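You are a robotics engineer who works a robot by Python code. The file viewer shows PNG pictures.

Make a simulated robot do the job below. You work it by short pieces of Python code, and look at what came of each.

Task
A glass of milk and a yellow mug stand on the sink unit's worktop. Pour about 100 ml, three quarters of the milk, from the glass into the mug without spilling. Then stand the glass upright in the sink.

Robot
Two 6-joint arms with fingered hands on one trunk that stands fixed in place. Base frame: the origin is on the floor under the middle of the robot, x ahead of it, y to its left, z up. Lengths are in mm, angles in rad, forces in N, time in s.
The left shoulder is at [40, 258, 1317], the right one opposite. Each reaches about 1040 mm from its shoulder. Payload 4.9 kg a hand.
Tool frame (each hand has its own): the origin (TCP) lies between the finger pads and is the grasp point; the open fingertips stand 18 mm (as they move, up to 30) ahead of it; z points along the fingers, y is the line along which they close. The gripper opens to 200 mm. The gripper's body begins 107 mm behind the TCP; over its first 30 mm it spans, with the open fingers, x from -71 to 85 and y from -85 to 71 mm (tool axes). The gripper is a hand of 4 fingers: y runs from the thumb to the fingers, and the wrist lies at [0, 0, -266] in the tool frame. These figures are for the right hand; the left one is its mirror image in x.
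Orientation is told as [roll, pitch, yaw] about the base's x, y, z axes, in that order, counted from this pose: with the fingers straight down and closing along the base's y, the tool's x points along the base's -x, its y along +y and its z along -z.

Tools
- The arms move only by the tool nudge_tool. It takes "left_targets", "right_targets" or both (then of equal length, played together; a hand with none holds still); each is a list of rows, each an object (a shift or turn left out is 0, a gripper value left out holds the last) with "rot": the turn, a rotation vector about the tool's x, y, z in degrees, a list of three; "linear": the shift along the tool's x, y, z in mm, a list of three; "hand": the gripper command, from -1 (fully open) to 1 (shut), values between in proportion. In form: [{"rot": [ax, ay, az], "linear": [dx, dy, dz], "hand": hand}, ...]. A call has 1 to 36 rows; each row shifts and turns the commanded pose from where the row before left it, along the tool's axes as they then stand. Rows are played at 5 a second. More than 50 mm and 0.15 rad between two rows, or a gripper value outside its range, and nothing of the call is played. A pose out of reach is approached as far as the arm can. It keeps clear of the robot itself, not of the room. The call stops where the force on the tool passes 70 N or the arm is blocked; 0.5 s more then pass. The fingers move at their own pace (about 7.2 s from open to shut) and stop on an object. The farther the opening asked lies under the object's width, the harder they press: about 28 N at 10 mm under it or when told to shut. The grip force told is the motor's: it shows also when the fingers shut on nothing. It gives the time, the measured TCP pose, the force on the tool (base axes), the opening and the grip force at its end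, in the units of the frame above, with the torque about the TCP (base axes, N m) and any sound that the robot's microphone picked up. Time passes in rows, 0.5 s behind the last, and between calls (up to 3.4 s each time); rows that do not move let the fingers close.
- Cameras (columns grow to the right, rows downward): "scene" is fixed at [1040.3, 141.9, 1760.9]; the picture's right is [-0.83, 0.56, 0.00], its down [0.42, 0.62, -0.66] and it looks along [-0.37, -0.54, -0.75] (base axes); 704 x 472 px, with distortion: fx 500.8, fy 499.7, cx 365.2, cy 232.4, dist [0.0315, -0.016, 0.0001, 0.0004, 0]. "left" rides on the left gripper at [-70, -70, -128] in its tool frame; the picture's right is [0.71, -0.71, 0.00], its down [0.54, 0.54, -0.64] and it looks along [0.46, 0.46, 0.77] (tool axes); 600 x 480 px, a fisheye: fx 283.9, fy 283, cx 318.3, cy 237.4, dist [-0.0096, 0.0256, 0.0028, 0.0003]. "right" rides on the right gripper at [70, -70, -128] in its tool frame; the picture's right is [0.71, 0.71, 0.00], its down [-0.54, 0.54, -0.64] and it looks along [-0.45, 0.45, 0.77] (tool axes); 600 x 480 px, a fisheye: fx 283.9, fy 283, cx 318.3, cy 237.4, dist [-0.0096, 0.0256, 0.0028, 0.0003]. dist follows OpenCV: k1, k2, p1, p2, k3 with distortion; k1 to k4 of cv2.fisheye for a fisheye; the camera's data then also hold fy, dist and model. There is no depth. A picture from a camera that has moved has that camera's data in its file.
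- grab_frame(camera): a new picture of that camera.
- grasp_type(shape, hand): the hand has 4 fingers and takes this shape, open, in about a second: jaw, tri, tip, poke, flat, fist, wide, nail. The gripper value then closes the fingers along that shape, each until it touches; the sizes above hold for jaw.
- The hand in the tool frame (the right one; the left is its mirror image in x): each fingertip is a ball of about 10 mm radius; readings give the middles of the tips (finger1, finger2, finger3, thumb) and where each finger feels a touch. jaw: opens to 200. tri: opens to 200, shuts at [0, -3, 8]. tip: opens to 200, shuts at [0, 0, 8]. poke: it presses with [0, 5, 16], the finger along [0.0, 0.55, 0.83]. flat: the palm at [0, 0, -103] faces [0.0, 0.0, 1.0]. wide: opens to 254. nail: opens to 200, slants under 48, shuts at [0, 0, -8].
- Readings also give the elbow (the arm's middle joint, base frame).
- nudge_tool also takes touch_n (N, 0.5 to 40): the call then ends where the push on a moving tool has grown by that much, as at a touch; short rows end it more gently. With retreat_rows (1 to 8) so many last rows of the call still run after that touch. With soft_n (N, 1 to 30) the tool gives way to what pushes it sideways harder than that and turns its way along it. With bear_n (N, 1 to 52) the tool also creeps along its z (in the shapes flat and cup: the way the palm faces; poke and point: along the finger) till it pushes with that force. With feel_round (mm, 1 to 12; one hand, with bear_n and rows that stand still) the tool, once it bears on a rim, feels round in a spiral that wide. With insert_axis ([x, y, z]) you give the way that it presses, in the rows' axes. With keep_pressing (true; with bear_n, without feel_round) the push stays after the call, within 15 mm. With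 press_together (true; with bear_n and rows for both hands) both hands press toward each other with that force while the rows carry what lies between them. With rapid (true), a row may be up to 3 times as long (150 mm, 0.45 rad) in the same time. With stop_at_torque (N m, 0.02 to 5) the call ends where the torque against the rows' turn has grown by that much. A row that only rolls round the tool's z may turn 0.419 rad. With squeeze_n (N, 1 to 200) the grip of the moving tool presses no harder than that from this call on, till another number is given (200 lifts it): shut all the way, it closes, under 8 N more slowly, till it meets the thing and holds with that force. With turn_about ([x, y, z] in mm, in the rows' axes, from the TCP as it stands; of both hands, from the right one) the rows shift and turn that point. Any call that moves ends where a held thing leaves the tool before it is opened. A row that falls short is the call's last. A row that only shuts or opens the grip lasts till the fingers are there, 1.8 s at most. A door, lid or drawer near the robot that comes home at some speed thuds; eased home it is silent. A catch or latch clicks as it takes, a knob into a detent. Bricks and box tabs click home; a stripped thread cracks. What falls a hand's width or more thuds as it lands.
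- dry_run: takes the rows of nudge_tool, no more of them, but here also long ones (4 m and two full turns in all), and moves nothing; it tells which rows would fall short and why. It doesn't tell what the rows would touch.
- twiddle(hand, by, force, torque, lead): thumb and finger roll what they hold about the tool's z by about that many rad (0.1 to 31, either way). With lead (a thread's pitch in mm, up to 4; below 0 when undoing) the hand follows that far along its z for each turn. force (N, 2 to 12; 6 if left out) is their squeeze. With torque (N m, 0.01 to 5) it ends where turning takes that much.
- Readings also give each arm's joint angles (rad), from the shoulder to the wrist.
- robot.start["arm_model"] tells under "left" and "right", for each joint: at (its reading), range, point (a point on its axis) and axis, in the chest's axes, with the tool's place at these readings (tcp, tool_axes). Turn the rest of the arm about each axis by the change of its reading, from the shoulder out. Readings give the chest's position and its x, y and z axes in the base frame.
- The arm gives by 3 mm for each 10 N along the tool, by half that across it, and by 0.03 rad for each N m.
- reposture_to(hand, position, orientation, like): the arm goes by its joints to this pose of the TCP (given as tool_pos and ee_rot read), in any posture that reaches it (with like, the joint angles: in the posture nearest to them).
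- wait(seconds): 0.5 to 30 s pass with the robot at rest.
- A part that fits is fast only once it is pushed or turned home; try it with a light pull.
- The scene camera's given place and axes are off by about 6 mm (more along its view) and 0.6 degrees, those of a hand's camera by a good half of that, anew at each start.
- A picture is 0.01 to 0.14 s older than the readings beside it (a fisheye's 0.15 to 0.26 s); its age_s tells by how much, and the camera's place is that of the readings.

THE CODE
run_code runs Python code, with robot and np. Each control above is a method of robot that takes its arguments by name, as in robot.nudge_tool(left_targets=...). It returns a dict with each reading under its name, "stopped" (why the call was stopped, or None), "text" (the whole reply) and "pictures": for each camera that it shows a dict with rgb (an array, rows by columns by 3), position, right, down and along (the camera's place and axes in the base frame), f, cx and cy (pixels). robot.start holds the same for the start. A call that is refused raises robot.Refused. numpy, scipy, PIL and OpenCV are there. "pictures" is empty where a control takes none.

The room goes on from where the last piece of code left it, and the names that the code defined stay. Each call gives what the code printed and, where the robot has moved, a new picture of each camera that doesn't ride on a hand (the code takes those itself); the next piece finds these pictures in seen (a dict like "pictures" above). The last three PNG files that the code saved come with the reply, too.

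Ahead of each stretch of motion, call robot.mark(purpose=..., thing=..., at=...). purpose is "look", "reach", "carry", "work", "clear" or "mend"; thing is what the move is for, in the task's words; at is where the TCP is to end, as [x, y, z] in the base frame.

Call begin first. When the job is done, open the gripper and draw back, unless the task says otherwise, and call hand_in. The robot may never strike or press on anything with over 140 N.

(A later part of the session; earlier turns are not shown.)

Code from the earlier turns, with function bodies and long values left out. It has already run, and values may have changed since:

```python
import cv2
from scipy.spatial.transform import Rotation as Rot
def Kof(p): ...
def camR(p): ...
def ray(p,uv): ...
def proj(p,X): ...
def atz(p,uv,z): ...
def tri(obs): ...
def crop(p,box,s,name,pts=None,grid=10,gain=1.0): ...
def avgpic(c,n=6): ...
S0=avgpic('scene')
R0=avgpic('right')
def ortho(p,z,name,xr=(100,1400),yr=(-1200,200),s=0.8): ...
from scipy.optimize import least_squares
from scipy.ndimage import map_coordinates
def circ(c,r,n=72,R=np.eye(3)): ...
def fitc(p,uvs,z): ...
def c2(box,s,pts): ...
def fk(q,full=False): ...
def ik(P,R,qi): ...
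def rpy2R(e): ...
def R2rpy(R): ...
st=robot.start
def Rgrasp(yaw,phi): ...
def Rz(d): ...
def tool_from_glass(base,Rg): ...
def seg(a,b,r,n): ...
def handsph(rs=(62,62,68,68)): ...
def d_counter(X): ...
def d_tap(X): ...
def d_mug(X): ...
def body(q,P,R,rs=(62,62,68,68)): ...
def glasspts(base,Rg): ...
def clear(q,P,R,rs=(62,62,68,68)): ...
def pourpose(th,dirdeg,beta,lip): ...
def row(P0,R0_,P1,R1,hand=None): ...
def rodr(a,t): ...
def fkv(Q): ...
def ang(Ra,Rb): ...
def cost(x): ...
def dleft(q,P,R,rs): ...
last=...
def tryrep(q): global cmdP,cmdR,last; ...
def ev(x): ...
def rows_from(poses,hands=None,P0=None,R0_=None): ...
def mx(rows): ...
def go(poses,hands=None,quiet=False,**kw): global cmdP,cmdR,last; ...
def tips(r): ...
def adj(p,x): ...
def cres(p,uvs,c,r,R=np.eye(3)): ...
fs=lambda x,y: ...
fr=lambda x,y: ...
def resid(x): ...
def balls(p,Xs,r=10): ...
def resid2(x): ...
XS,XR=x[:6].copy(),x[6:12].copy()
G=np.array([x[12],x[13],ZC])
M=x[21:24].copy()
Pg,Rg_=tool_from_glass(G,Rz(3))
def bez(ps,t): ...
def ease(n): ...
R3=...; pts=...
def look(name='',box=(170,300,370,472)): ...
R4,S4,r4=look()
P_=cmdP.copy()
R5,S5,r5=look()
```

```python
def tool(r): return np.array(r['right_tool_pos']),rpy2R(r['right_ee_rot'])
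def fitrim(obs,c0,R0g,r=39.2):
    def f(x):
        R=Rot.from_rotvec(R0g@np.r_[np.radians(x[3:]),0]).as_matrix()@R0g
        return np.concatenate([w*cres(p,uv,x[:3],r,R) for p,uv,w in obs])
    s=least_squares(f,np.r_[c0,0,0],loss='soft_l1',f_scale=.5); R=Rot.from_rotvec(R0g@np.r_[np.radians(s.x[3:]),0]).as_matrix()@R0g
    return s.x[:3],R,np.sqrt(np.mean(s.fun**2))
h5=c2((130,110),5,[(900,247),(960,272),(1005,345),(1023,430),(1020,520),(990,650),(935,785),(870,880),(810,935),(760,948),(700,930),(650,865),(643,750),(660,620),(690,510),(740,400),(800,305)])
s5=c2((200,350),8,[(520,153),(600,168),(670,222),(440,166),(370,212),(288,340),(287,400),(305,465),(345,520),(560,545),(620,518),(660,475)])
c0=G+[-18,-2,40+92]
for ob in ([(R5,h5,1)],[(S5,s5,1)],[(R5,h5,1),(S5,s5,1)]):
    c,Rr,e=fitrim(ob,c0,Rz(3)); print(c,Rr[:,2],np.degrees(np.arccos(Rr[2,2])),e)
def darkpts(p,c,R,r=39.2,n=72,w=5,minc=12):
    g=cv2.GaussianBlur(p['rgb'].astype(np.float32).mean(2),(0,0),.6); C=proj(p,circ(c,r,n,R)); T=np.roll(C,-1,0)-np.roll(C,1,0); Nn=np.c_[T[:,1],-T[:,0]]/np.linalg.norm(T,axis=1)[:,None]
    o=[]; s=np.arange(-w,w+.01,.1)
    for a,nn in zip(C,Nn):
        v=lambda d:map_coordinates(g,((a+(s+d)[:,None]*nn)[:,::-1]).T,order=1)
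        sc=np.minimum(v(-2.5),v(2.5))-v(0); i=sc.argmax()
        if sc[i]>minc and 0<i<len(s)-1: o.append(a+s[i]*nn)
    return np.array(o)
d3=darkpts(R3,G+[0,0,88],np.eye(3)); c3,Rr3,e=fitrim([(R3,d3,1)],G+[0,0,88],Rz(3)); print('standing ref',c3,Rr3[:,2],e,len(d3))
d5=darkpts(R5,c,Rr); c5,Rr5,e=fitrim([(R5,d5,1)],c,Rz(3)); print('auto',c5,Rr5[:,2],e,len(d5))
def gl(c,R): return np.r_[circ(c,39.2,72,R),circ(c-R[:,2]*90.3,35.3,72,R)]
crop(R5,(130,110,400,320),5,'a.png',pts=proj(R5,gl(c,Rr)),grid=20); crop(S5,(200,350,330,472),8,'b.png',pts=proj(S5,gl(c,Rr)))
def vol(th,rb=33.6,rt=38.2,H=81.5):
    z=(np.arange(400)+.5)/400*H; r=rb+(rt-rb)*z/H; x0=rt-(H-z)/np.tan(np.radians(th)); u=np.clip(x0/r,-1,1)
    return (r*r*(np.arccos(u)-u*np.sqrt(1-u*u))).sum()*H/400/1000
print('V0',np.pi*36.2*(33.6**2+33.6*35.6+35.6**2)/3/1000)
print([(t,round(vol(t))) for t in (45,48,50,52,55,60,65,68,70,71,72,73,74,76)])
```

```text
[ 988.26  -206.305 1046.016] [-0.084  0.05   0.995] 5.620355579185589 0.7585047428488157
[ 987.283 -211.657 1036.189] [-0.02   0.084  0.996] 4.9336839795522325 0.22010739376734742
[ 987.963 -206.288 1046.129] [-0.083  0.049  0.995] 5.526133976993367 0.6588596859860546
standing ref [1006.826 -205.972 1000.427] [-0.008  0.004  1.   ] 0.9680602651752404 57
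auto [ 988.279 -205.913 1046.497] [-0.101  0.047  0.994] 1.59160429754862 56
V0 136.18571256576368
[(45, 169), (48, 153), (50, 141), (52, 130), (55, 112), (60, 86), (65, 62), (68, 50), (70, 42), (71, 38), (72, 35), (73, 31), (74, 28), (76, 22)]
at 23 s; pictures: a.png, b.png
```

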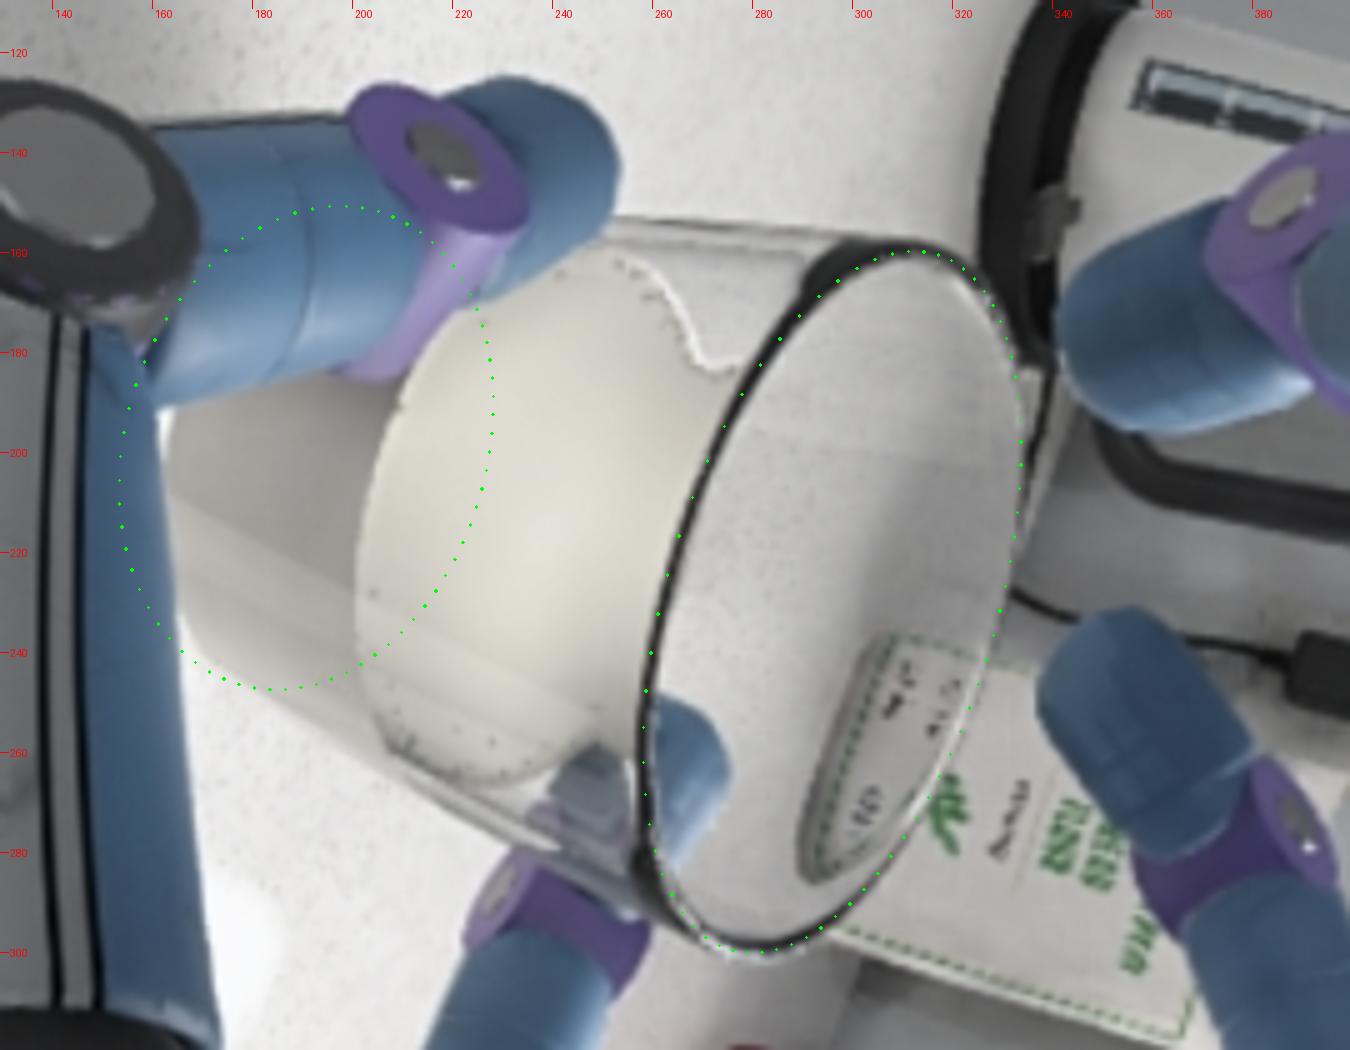

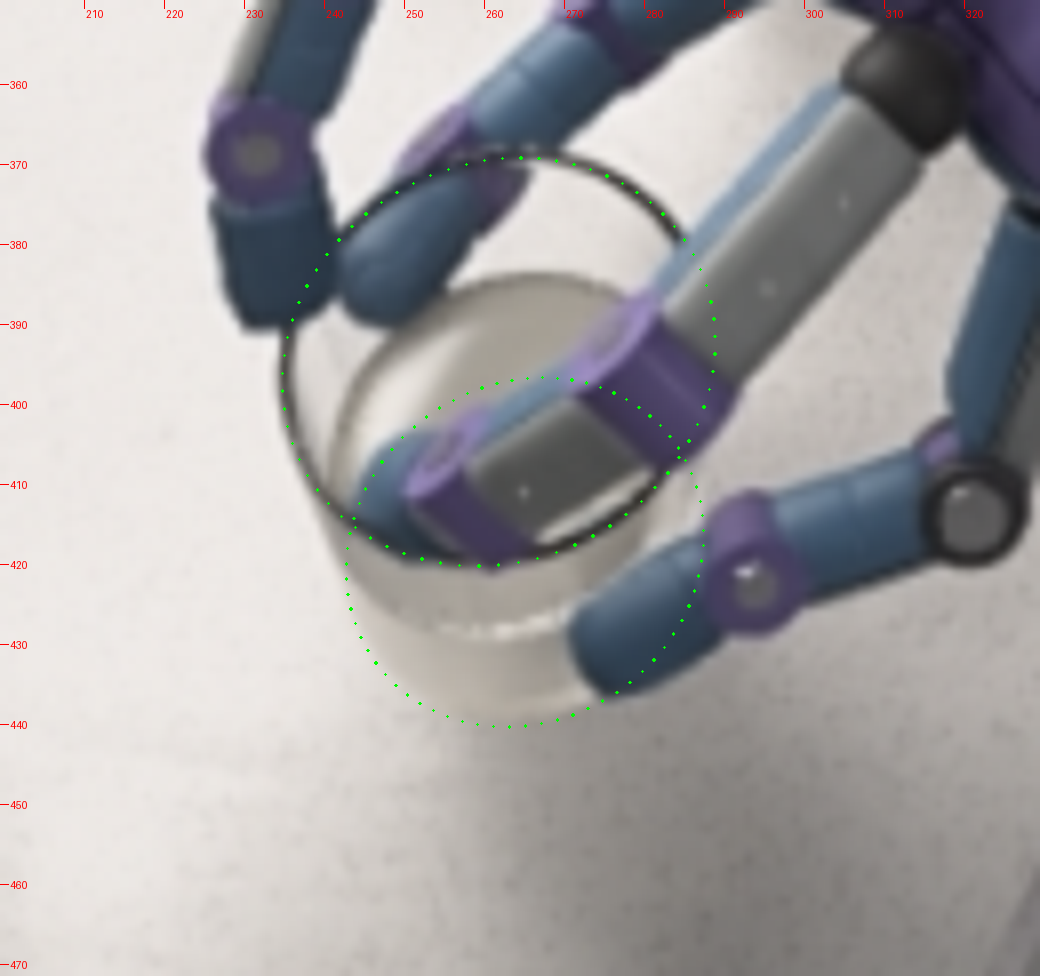

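```python
def setgrip(c,R,r):
    global CT,RT
    P_,R_=tool(r); a=R_.T@R[:,2]; l=np.array([1,-1,0])/2**.5; l=l-a*(a@l); l/=np.linalg.norm(l)
    CT=R_.T@(c-P_); RT=np.c_[np.cross(l,a),l,a]; print('grip',CT,a)
setgrip(c,Rr,r5); CT5,RT5=CT.copy(),RT.copy()
def tool_from_rim(c,Rg): R=Rg@RT.T; return c-R@CT,R
def rim_from_tool(P,R): return P+R@CT,R@RT
from functools import lru_cache
@lru_cache(None)
def fing(r):
    z=8-max(0,60-r)*.22
    def pts(x):
        a=np.cumsum([x[0],-x[1],-.5*x[1]]); return np.array([55,-118])+np.cumsum(np.array([70,43,26])[:,None]*np.c_[np.sin(a),np.cos(a)],0)
    return np.r_[[[55,-118]],pts(least_squares(lambda x:pts(x)[-1]-[r,z],[.5,.7]).x)]
def handsph(rs=(35,35,58,58)):
    S=[]
    for (dx,dy),r in zip([(1,0),(0,1),(-1,0),(0,-1)],rs):
        K=[[a*dx,a*dy,b] for a,b in fing(r)]
        S+=seg(K[0],K[1],14,7)+seg(K[1],K[2],12.5,6)+seg(K[2],K[3],10.5,5)+[(50*dx,50*dy,-125,25)]
    S+=[(0,0,-135,50),(0,-50,-125,28),(30,-50,-125,25),(-30,-50,-125,25),(70,-70,-133,22),(52,-52,-135,14),(0,0,-190,38),(0,0,-225,50),(0,0,-266,68)]
    return np.array(S)
HOLD=(35,35,58,58)
def gpts(c,Rg): return np.concatenate([c+circ([0,0,-h],40.2-4.8*h/90.3,36)@Rg.T for h in np.linspace(0,90.3,16)])
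def dvec(a): return np.array([np.cos(np.radians(a)),np.sin(np.radians(a)),0])
def pourpose(th,dirdeg,beta,lip):
    d=dvec(dirdeg); T=Rot.from_rotvec(np.cross([0,0,1],d)*np.radians(th)).as_matrix()
    return lip-T@(d*39.2),T@Rz(dirdeg+90-beta)
HD=dvec(89)
s0=adj(S0,XS); a0=adj(R0,XR); ZC=911.5
a=atz(s0,(361,286),ZC); b=atz(s0,(445,142),ZC); U=(a-b)/np.linalg.norm(a-b); N=np.array([U[1],-U[0],0]); print(U)
tb=atz(s0,(248,152),ZC+2); L=[]
for uv in [(305,106),(303,90),(298,65),(280,43),(255,30),(235,35),(227,55),(248,152)]:
    o,d=ray(s0,uv); L.append(o+d*((tb-o)@U)/(d@U))
print(np.array(L).round(),L[0]@U,L[0]@N); TAP=np.array(sum([seg(a,b,14,8) for a,b in zip(L[:-1],L[1:])],[]))
qn=np.array(last['right_joint angles'])
for dirdeg,beta in [(-50,0),(-50,15),(-50,30),(-60,15),(-60,25),(-70,25),(-135,15)]:
    q=qn; print(dirdeg,beta)
    for th,h in ((42,45),(50,36),(60,30),(72,25)):
        c_,Rg=pourpose(th,dirdeg,beta,M-dvec(dirdeg)*16+[0,0,h]); P,R=tool_from_rim(c_,Rg); q,e=ik(P,R,q)
        print('  ',th,q,round(e,1),clear(q,P,R,HOLD),d_mug(gpts(c_,Rg)).min().round(0),dleft(q,P,R,HOLD))
```

```text
grip [ -4.698  -3.69  -12.355] [ 0.665  0.588 -0.461]
[ 0.863  0.506 -0.   ]
[[ 611. -725. 1112.]
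 [ 612. -725. 1152.]
 [ 614. -730. 1210.]
 [ 633. -762. 1250.]
 [ 662. -812. 1265.]
 [ 690. -859. 1243.]
 [ 707. -889. 1189.]
 [ 709. -892.  914.]] 160.5076758884857 934.2035609276791
-50 0
   42 [ 0.846  0.414  0.     0.89   1.971 -1.675  0.847] 0.0 [85.0, 141.0, -5.0] 13.0 214
   50 [ 0.9    0.409  0.     0.753  2.044 -1.718  0.89 ] 0.0 [78.0, 134.0, -5.0] 13.0 216
   60 [ 0.995  0.401  0.     0.539  2.127 -1.78   0.936] 0.0 [75.0, 127.0, -0.0] 14.0 218
   72 [ 1.171  0.393  0.     0.17   2.191 -1.843  0.939] 6.0 [74.0, 123.0, 5.0] 17.0 224
-50 15
   42 [ 0.758  0.407  0.     1.148  1.684 -1.587  1.163] 0.0 [90.0, 171.0, 5.0] 13.0 196
   50 [ 0.806  0.408  0.     1.032  1.77  -1.631  1.212] 0.0 [85.0, 158.0, 3.0] 13.0 204
   60 [ 0.88   0.407  0.     0.866  1.871 -1.692  1.273] 0.0 [85.0, 145.0, 7.0] 15.0 210
   72 [ 1.001  0.401  0.     0.605  1.976 -1.768  1.322] 0.0 [88.0, 134.0, 11.0] 17.0 218
-50 30
   42 [ 0.745  0.358  0.     1.292  1.397 -1.647  1.49 ] 0.0 [97.0, 215.0, 10.0] 13.0 169
   50 [ 0.797  0.368  0.     1.176  1.499 -1.691  1.538] 0.0 [93.0, 198.0, 9.0] 13.0 189
   60 [ 0.876  0.377  0.     1.009  1.62  -1.751  1.592] 0.0 [94.0, 179.0, 11.0] 14.0 196
   72 [ 0.998  0.38   0.     0.749  1.742 -1.82   1.629] 0.0 [97.0, 161.0, 16.0] 17.0 210
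-60 15
   42 [ 0.675  0.388  0.     1.3    1.489 -1.432  1.305] 0.0 [90.0, 197.0, 5.0] 13.0 178
   50 [ 0.703  0.399  0.     1.212  1.595 -1.45   1.343] 0.0 [85.0, 180.0, 3.0] 13.0 193
   60 [ 0.747  0.41   0.     1.094  1.725 -1.482  1.392] 0.0 [85.0, 161.0, 7.0] 15.0 200
   72 [ 0.807  0.416  0.     0.933  1.874 -1.529  1.446] 0.0 [88.0, 141.0, 11.0] 17.0 212
-60 25
   42 [ 0.684  0.344  0.     1.371  1.29  -1.512  1.542] 0.0 [94.0, 228.0, 8.0] 13.0 162
   50 [ 0.716  0.365  0.     1.282  1.406 -1.529  1.582] 0.0 [90.0, 208.0, 7.0] 13.0 184
   60 [ 0.765  0.385  0.     1.159  1.548 -1.56   1.63 ] 0.0 [90.0, 185.0, 9.0] 15.0 192
   72 [ 0.833  0.4    0.     0.988  1.708 -1.603  1.675] 0.0 [94.0, 160.0, 14.0] 17.0 206
-70 25
   42 [ 0.649  0.289  0.     1.451  1.067 -1.45   1.71 ] 0.0 [94.0, 261.0, 8.0] 9.0 151
   50 [ 0.665  0.324  0.     1.386  1.195 -1.441  1.749] 0.0 [90.0, 238.0, 7.0] 11.0 174
   60 [ 0.692  0.361  0.     1.297  1.354 -1.435  1.789] 0.0 [90.0, 211.0, 9.0] 15.0 187
   72 [ 0.727  0.393  0.     1.175  1.541 -1.434  1.82 ] 0.0 [94.0, 179.0, 14.0] 17.0 201
-135 15
   42 [ 0.746 -0.127  0.     1.249 -0.365 -1.319  2.713] 0.0 [90.0, 383.0, 5.0] 13.0 18
   50 [ 0.69  -0.104  0.     1.316 -0.323 -1.243  2.771] 0.0 [85.0, 380.0, 1.0] 13.0 38
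   60 [ 0.625 -0.072  0.     1.388 -0.275 -1.144  2.85 ] 0.0 [85.0, 377.0, 2.0] 15.0 63
   72 [ 0.553 -0.033  0.     1.454 -0.239 -1.009  2.961] 0.0 [88.0, 377.0, 5.0] 17.0 95
at 23 s; pictures: none, as the robot has not moved
```

```python
DIR,BETA=-60,22
def liph(th): return np.interp(th,[38,42,50,60,72,80],[52,48,39,31,23,20])
def ppose(th): return pourpose(th,DIR,BETA,M-dvec(DIR)*16+[0,0,liph(th)])
def slerp(Ra,Rb,t): return Rot.from_rotvec(t*Rot.from_matrix(Rb@Ra.T).as_rotvec()).as_matrix()@Ra
def check(poses,rs=HOLD,glass=True,show=False):
    q=np.array(last['right_joint angles']); o=[]
    for P,R in poses:
        q,e=ik(P,R,q); g=gpts(*rim_from_tool(P,R))
        o.append(clear(q,P,R,rs)+[d_mug(g).min(),d_counter(g).min(),dleft(q,P,R,rs),-e])
        if show: print(P.round(),q.round(2),np.round(o[-1]))
    print('min clear counter,tap,mug | glass-mug,glass-counter,left,-err',np.min(o,0).round(0),mx(rows_from(poses))); return np.min(o,0)
ca,Ra=rim_from_tool(cmdP,cmdR); cb,Rb=ppose(38); print(ca,cb)
poses=[tool_from_rim(bez([ca,ca+[-30,-25,85],cb+[70,15,55],cb],t),slerp(Ra,Rb,t**1.2)) for t in ease(22)]
m=check(poses); tx=robot.dry_run(right_targets=rows_from(poses))['text']; print(tx)
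if tx.startswith('every row') and m[:6].min()>7:
    robot.mark(purpose='carry',thing='glass of milk',at=poses[-1][0].tolist())
    go(poses+[poses[-1]]*3)
    R6,S6,r6=look(); c6,Rg6=rim_from_tool(*tool(r6)); pts=np.r_[gl(c6,Rg6),circ(M,36.4)]
    crop(R6,(100,90,440,380),4,'a.png',pts=proj(R6,pts),grid=20); crop(S6,(260,220,410,370),7,'b.png',pts=proj(S6,pts))
```

```text
[ 988.175 -206.757 1046.089] [ 817.658 -304.901 1081.423]
min clear counter,tap,mug | glass-mug,glass-counter,left,-err [ 79. 228.  11.   6.  40.  75.  -0.] (np.float64(14.8), np.float64(0.054))
every row is in reach
right fingertips at the last pose, as now bent (base frame): [[849.0, -291.0, 1106.0], [850.0, -330.0, 1076.0], [811.0, -318.0, 1025.0], [806.0, -248.0, 1076.0]]
at 23 s; pictures: scene
```

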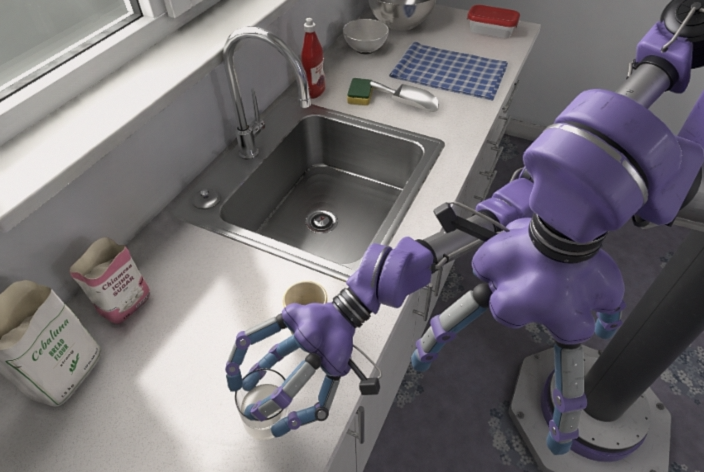

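```python
def liph(th): return np.interp(th,[38,42,50,60,72,80],[62,52,40,31,23,20])
cb,Rb=ppose(38)
poses=[tool_from_rim(bez([ca,ca+[-30,-20,80],cb+[50,25,45],cb],t),slerp(Ra,Rb,t**1.2)) for t in ease(22)]
m=check(poses); tx=robot.dry_run(right_targets=rows_from(poses))['text']; print(tx)
if tx.startswith('every row') and m[:6].min()>12:
    robot.mark(purpose='carry',thing='glass of milk',at=poses[-1][0].tolist())
    go(poses+[poses[-1]]*3)
    R6,S6,r6=look(); c6,Rg6=rim_from_tool(*tool(r6)); pts=np.r_[gl(c6,Rg6),circ(M,36.4)]
    crop(R6,(100,90,440,380),4,'a.png',pts=proj(R6,pts),grid=20); crop(S6,(260,220,410,370),7,'b.png',pts=proj(S6,pts))
```

```text
min clear counter,tap,mug | glass-mug,glass-counter,left,-err [ 79. 229.  21.  14.  40.  74.  -0.] (np.float64(15.6), np.float64(0.054))
every row is in reach
right fingertips at the last pose, as now bent (base frame): [[849.0, -291.0, 1115.0], [849.0, -330.0, 1086.0], [810.0, -318.0, 1035.0], [805.0, -248.0, 1085.0]]
time: 27.8
right_tool_pos: [828.1, -300.4, 1088.3]
right_ee_rot: [-0.057, 0.98, -2.636]
right_wrist_force: [-0.6, -0.6, -4.4]
right_mean force: [-0.04, 0.25, -4.09]
right_ft_torque: [-0.07, -0.11, -0.02]
right_gripper_width: 87.9
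right_finger_force: 14.5
right_shape: jaw
right_fingertips: [[35.4, -0.4, 3.3], [-1.2, 36.6, 1.6], [-57.9, 7.4, 7.8], [0.6, -57.8, 8.2]]
right_touch: [-, -, [-52.7, 2.3, 7.9], [-3.8, -53.5, 8.8]]
right_joint angles: [0.677, 0.353, 0.0, 1.407, 1.299, -1.503, 1.473]
right_elbow: [283.8, -388.7, 1066.4]
right joints allow a turn about the tool's z of: [1.396, -4.363]
stopped None err [-2.426  0.837 -0.07 ] [-0.211  0.091  0.242]
at 28 s; pictures: scene, a.png, b.png
```

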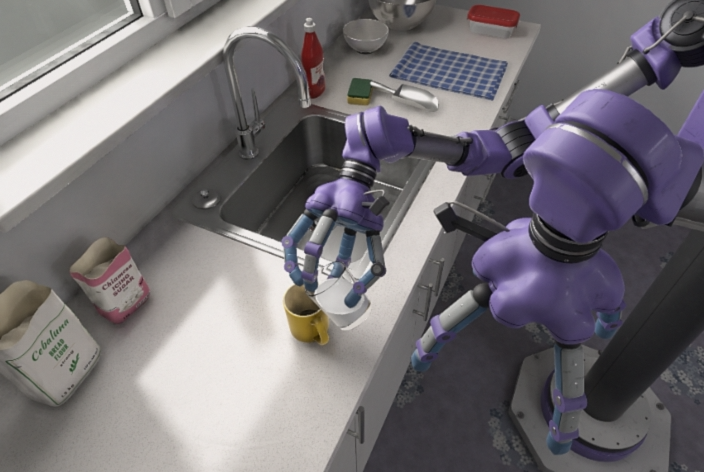

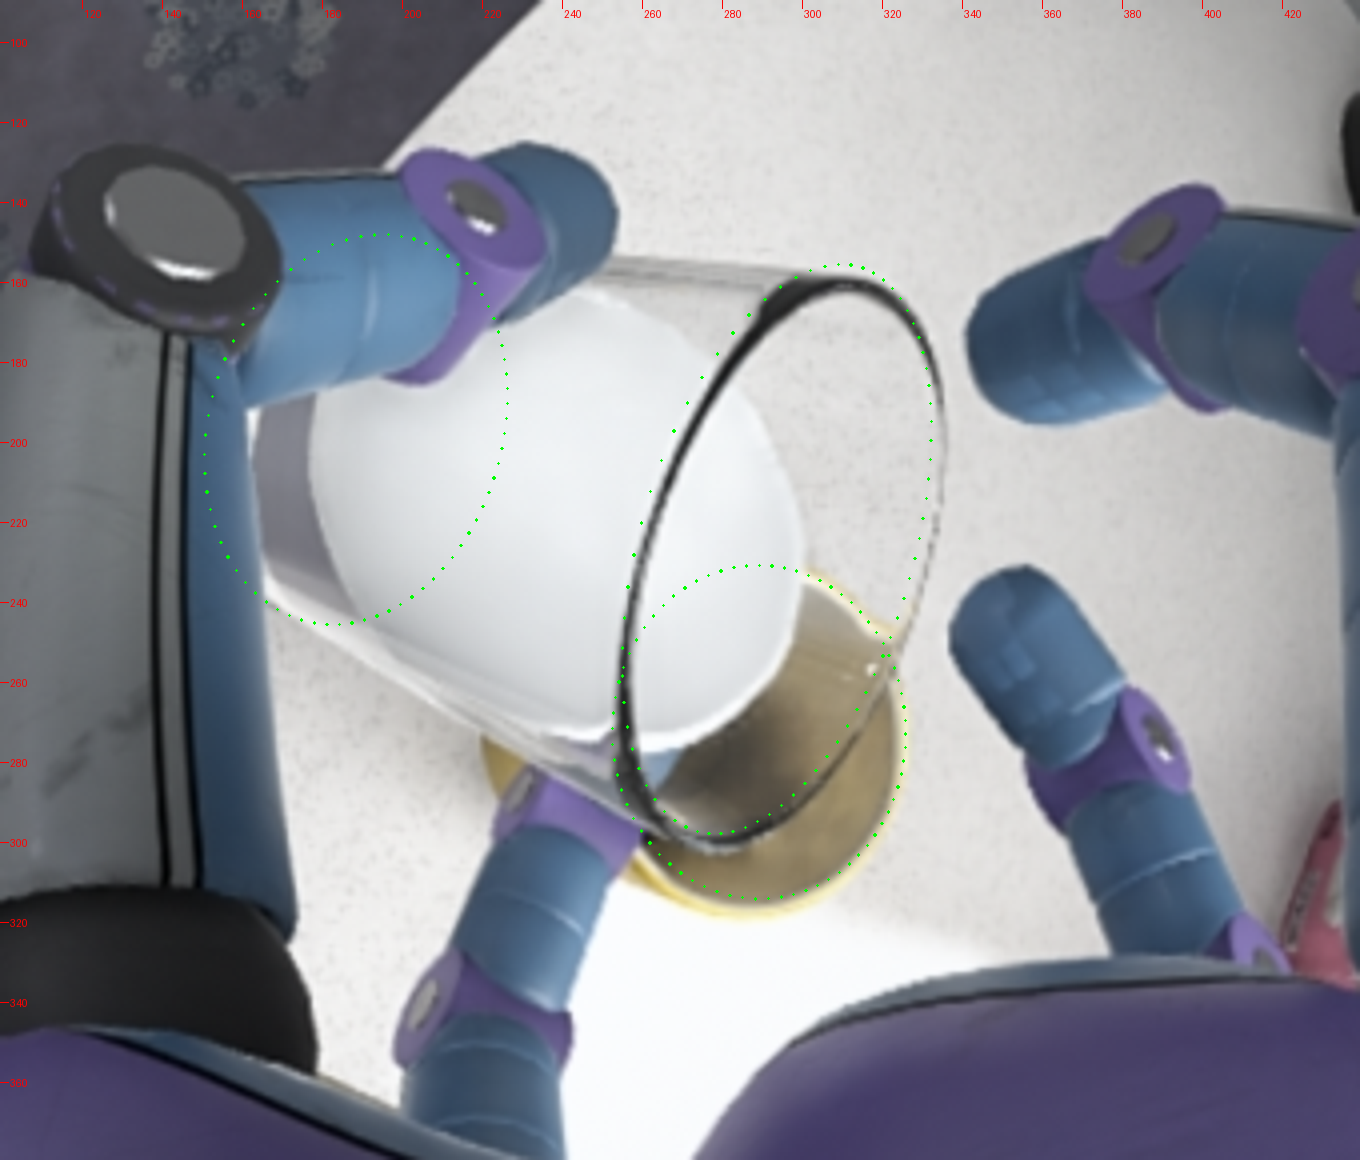

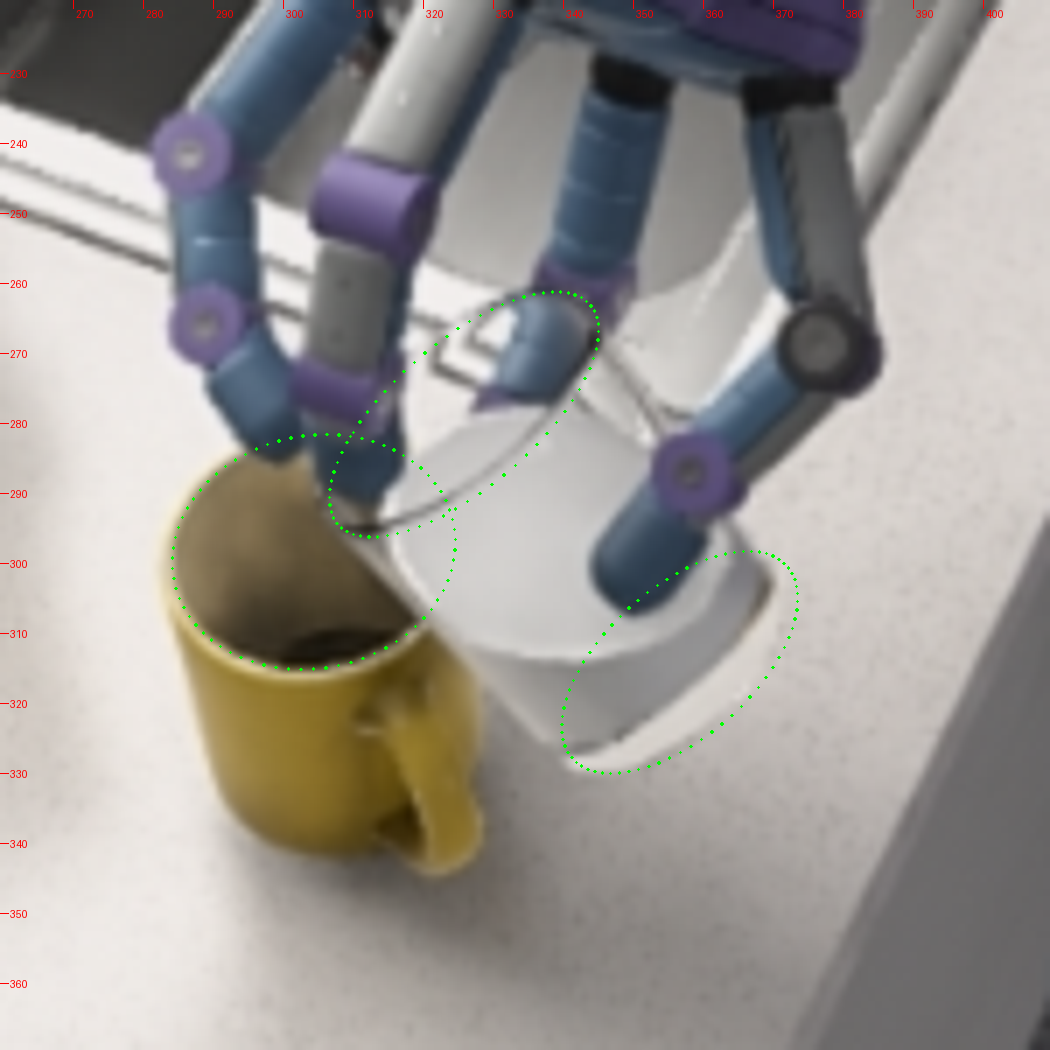

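```python
rr=robot.grab_frame(camera='scene'); print(rr.keys(), rr['text'][:600])
CAMR=camR(dict(right=[.7071,.7071,0],down=[-.5417,.5417,-.6428],along=[-.4545,.4545,.766])); CAMP=np.array([70,-70,-128.])
Rt0=rpy2R(st['right_ee_rot']); print(Rt0.T@(R0['position']-np.array(st['right_tool_pos'])), Rt0.T@camR(R0))
h6=c2((100,90),4,[(845,284),(895,298),(930,355),(945,440),(935,545),(905,650),(855,745),(785,820),(725,842),(670,825),(630,750),(624,670),(640,560),(675,460),(730,365),(780,308)])
s6=c2((260,220),7,[(365,528),(420,520),(470,490),(530,440),(570,395),(596,340),(590,305),(555,292),(500,303),(450,335)])
for ob in ([(R6,h6,1)],[(S6,s6,1)],[(R6,h6,1),(S6,s6,1)]):
    c,Rr,e=fitrim(ob,c6,Rg6); print(c,Rr[:,2],np.degrees(np.arccos(Rr[2,2])),np.degrees(np.arctan2(Rr[1,2],Rr[0,2])),e)
print(c6,Rg6[:,2])
def surf(c,R,zl,rb=33.6,rt=38.2,H=81.3):
    o=[]
    for t in np.linspace(0,2*np.pi,72,endpoint=False):
        e=R@[np.cos(t),np.sin(t),0]; A=c+e*rt; B=c-R[:,2]*H+e*rb
        if B[2]<zl: s=min(1,(zl-B[2])/(A[2]-B[2])); o.append(B+s*(A-B))
    dn=np.array([0,0,-1.]); dn-=R[:,2]*(dn@R[:,2]); dn/=np.linalg.norm(dn); B=c-R[:,2]*H; k=(zl-B[2])/dn[2]
    if abs(k)<rb: o+=[B+dn*k+np.cross(dn,R[:,2])*w for w in np.linspace(-1,1,15)*np.sqrt(rb*rb-k*k)]
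    return np.array(o)
def vlev(c,R,zl,rb=33.6,rt=38.2,H=81.3):
    th=np.arccos(R[2,2]); z=(np.arange(400)+.5)/400*H; r=rb+(rt-rb)*z/H; x0=(c[2]-(H-z)*np.cos(th)-zl)/max(np.sin(th),1e-6); u=np.clip(x0/r,-1,1)
    return (r*r*(np.arccos(u)-u*np.sqrt(1-u*u))).sum()*H/400/1000
from scipy.optimize import brentq
def lev(c,R,V): return brentq(lambda z:vlev(c,R,z)-V,c[2]-150,c[2]+50)
sp=surf(c,Rr,lev(c,Rr,134))
crop(R6,(100,90,440,380),4,'a.png',pts=proj(R6,sp),grid=20); crop(S6,(260,220,410,370),7,'b.png',pts=proj(S6,np.r_[sp,gl(c,Rr)]))
```

```text
dict_keys(['stopped', 'text', 'taken', 'pictures']) taken
[  69.558  -71.401 -126.931] [[ 0.708 -0.54  -0.456]
 [ 0.707  0.541  0.455]
 [ 0.001 -0.645  0.765]]
[ 815.926 -306.692 1090.516] [ 0.277 -0.527  0.804] 36.514662007231856 -62.293295042068934 0.3772083680397412
[ 810.805 -312.634 1080.269] [ 0.304 -0.541  0.784] 38.3922638806025 -60.672934381535626 0.17763797383789073
[ 815.865 -306.661 1090.587] [ 0.277 -0.527  0.803] 36.55286165194105 -62.300187009047946 0.3918852751847573
[ 815.252 -304.107 1091.386] [ 0.311 -0.529  0.789]
at 28 s; pictures: a.png, b.png
```

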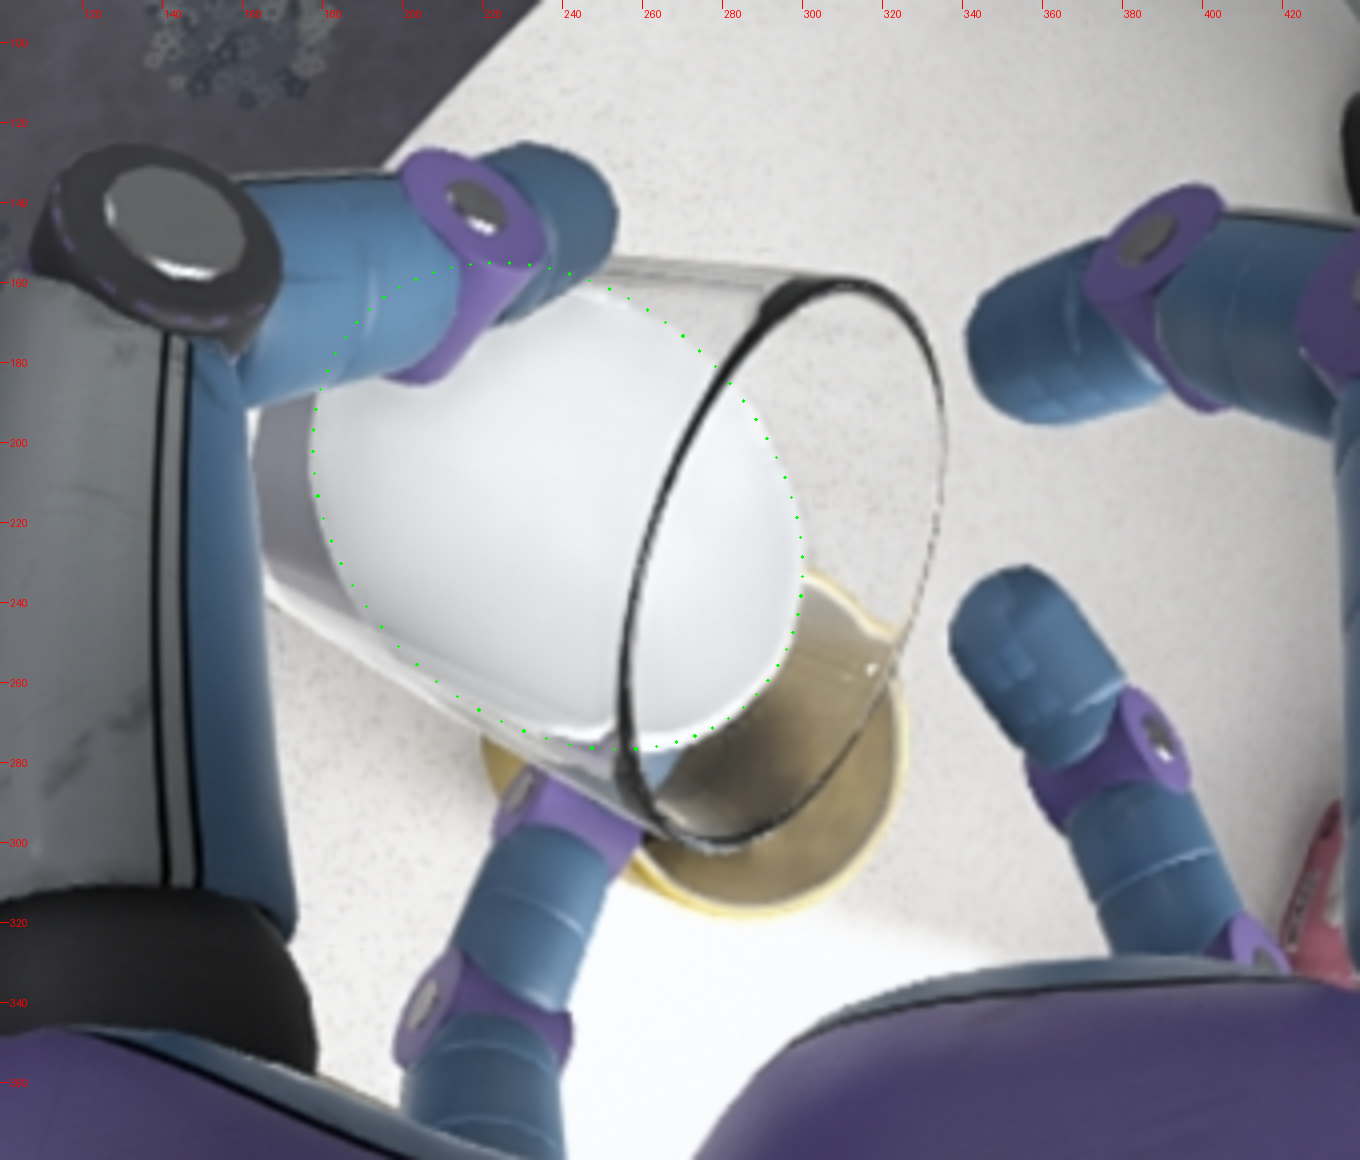

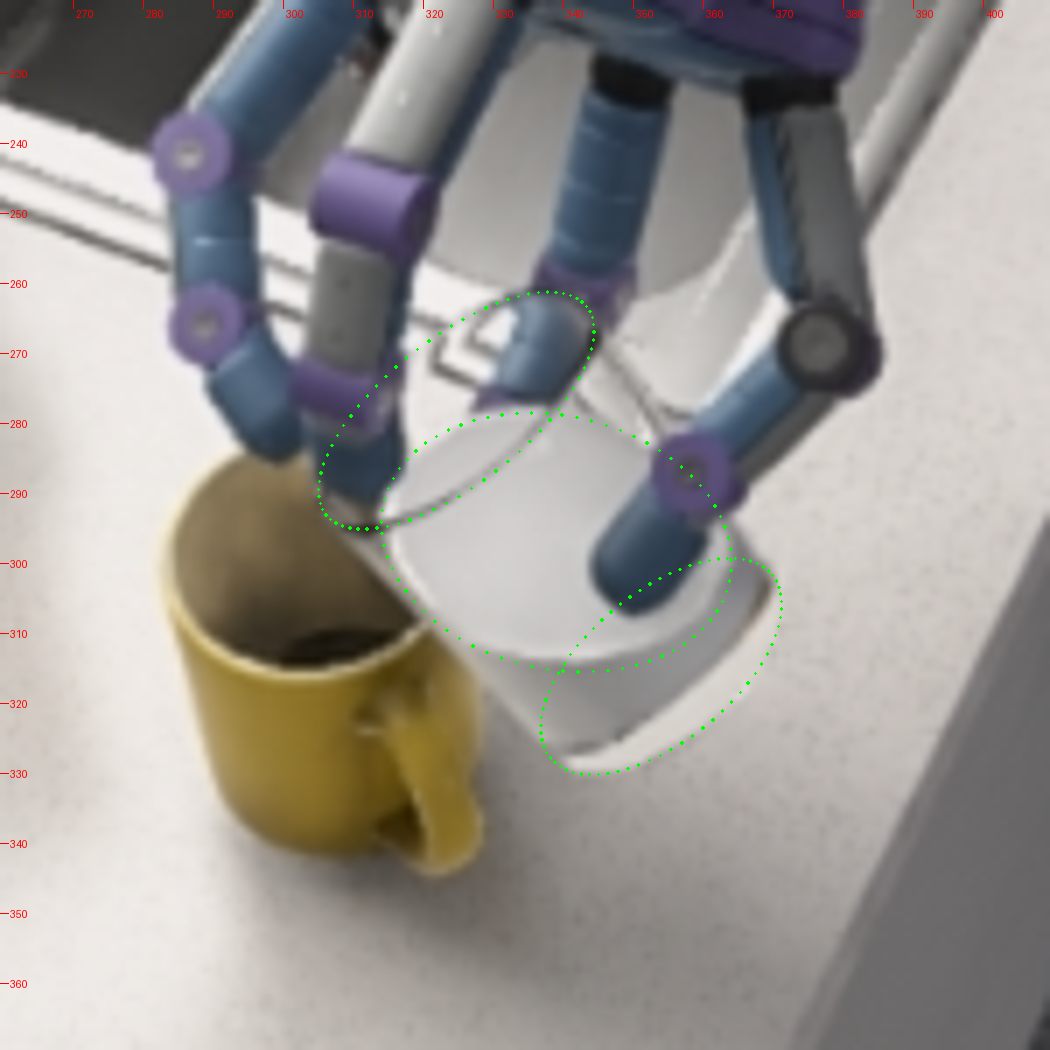

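```python
ths=list(np.r_[39,41,43.5,46,48,49.5,np.linspace(50.5,69,25)])
poses=[tool_from_rim(*ppose(t)) for t in ths]; poses+= [poses[-1]]*5
m=check(poses); tx=robot.dry_run(right_targets=rows_from(poses))['text']; print(tx)
if tx.startswith('every row') and m[:6].min()>7:
    robot.mark(purpose='work',thing='pour milk from the glass into the yellow mug',at=poses[-1][0].tolist())
    go(poses)
    R7,S7,r7=look(); c7,Rg7=rim_from_tool(*tool(r7)); pts=np.r_[gl(c7,Rg7)]
    crop(R7,(100,90,440,380),4,'a.png',grid=20); crop(S7,(260,220,410,370),7,'b.png',pts=proj(S7,pts))
```

```text
min clear counter,tap,mug | glass-mug,glass-counter,left,-err [ 90. 159.   9.  15.  76. 157.  -0.] (np.float64(4.1), np.float64(0.044))
every row is in reach
right fingertips at the last pose, as now bent (base frame): [[863.0, -316.0, 1086.0], [854.0, -339.0, 1042.0], [804.0, -308.0, 1014.0], [816.0, -267.0, 1091.0]]
time: 36.6
right_tool_pos: [837.0, -314.6, 1062.1]
right_ee_rot: [-0.876, 0.787, 2.994]
right_wrist_force: [-0.2, 0.0, -3.5]
right_mean force: [0.0, -0.06, -3.28]
right_ft_torque: [-0.11, -0.09, 0.02]
right_gripper_width: 83.6
right_finger_force: 7.6
right_shape: jaw
right_fingertips: [[41.6, 0.0, 4.9], [-0.5, 42.0, 5.5], [-57.6, 11.8, 7.7], [1.1, -54.1, 9.3]]
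right_touch: [-, -, [-52.9, 7.8, 8.0], [-4.2, -49.3, 8.4]]
right_joint angles: [0.796, 0.407, 0.0, 1.03, 1.721, -1.559, 1.593]
right_elbow: [307.5, -406.2, 1100.4]
right joints allow a turn about the tool's z of: [1.396, -4.538]
stopped None err [-0.928 -0.542 -0.489] [-0.    -0.185  0.078]
at 37 s; pictures: scene, a.png, b.png
```

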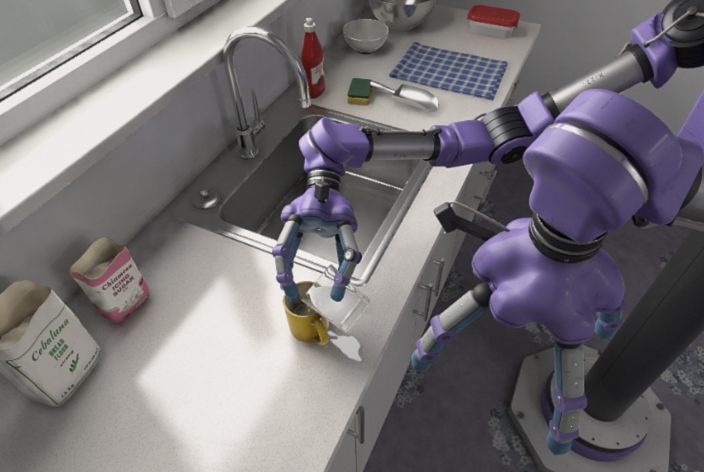

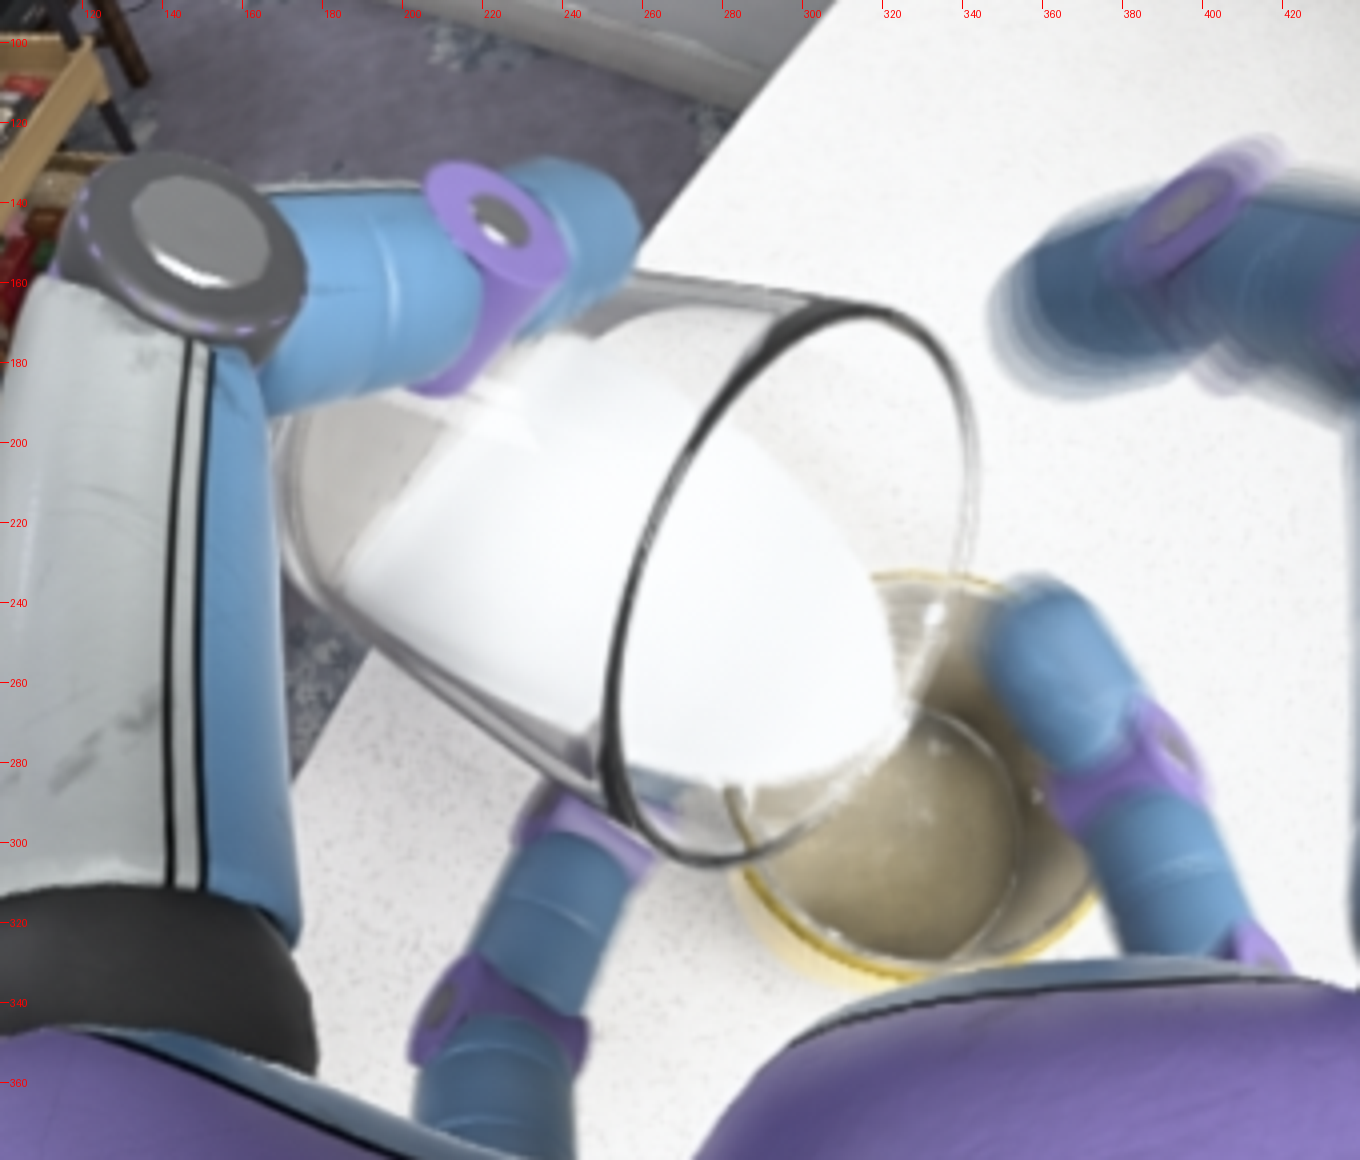

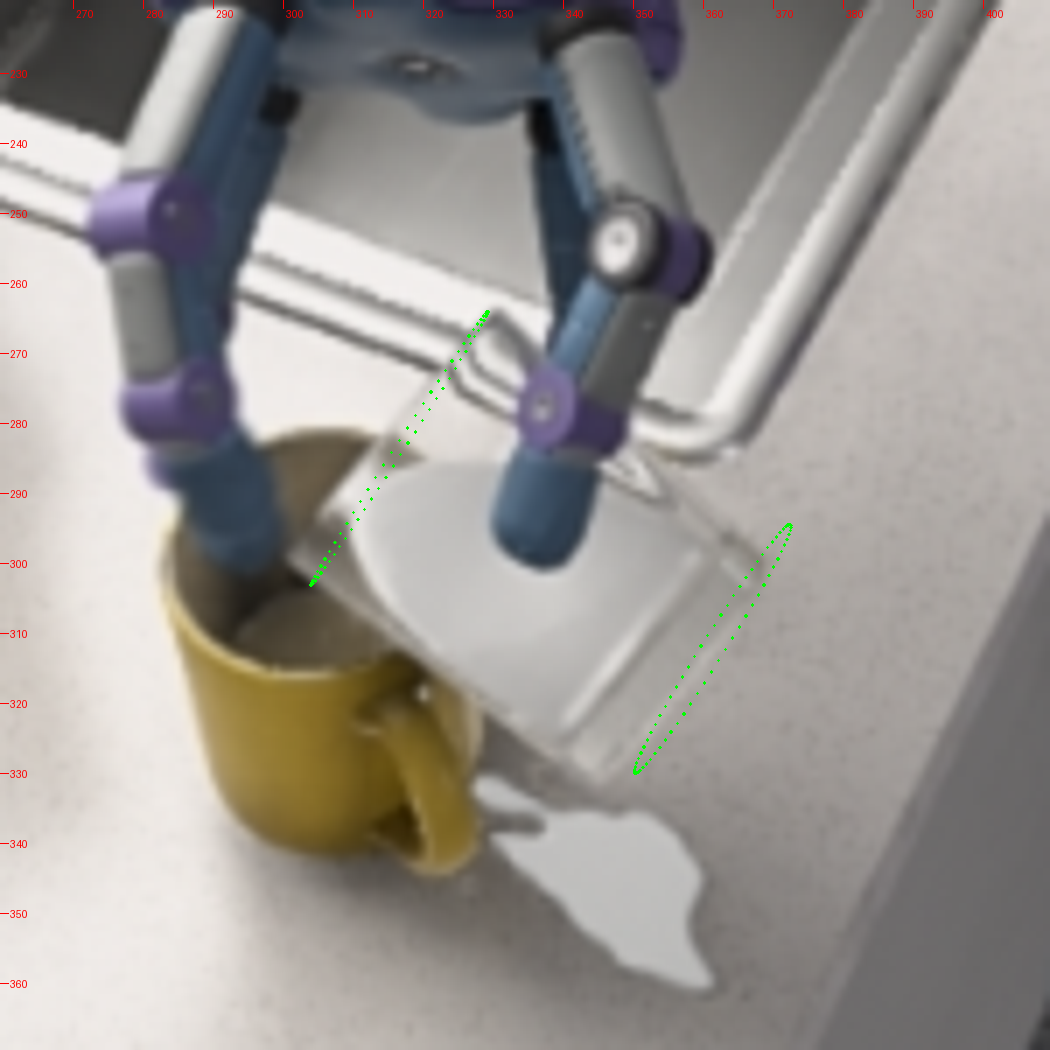

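```python
robot.mark(purpose='mend',thing='glass of milk',at=cmdP.tolist())
go([(cmdP,cmdR)]*6,0.225)
R8,S8,r8=look(); c8,Rg8=rim_from_tool(*tool(r8))
pud=c2((260,220),7,[(475,778),(495,780),(545,810),(620,818),(650,812),(685,845),(702,880),(690,925),(713,985),(690,987),(620,965),(560,910),(490,836),(545,828),(480,803)])
PP=np.array([atz(S7,uv,ZC) for uv in pud]); print(PP.round(),cv2.contourArea(PP[:,:2].astype(np.float32)))
for t in (51,55,60,69):
    c_,R_=ppose(t); g=gpts(c_,R_); print(t,g[g[:,2].argmin()])
crop(R8,(100,90,440,380),4,'a.png',grid=20); crop(S8,(260,220,410,370),7,'b.png'); ortho(S8,ZC,'c.png',(720,920),(-400,-200),4)
```

```text
time: 39.4
right_tool_pos: [836.9, -314.3, 1062.3]
right_ee_rot: [-0.878, 0.785, 2.99]
right_wrist_force: [-1.0, 0.6, -3.0]
right_mean force: [-0.23, 0.26, -2.89]
right_ft_torque: [-0.1, -0.07, -0.05]
right_gripper_width: 78.3
right_finger_force: 3.9
right_shape: jaw
right_fingertips: [[37.9, 0.0, 5.6], [1.0, 38.0, 5.1], [-54.8, 14.7, 8.6], [0.3, -52.5, 9.0]]
right_touch: [-, -, [-51.1, 11.2, 8.5], [-3.6, -47.0, 9.1]]
right_joint angles: [0.796, 0.407, 0.0, 1.03, 1.723, -1.56, 1.595]
right_elbow: [307.5, -406.2, 1100.4]
right joints allow a turn about the tool's z of: [1.396, -4.538]
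stopped None err [-1.028 -0.242 -0.289] [ 0.097 -0.084 -0.07 ]
[[ 818. -315.  912.]
 [ 814. -311.  912.]
 [ 807. -295.  912.]
 [ 792. -282.  912.]
 [ 784. -278.  912.]
 [ 782. -265.  912.]
 [ 784. -253.  912.]
 [ 794. -244.  912.]
 [ 799. -226.  912.]
 [ 804. -229.  912.]
 [ 816. -245.  912.]
 [ 820. -267.  912.]
 [ 824. -297.  912.]
 [ 810. -291.  912.]
 [ 821. -307.  912.]] 1939.438518723473
51 [ 795.742 -269.413  990.531]
55 [ 793.952 -266.312  992.125]
60 [ 791.976 -262.89   994.448]
69 [ 789.197 -258.076 1001.496]
at 40 s; pictures: scene, a.png, b.png, c.png
```

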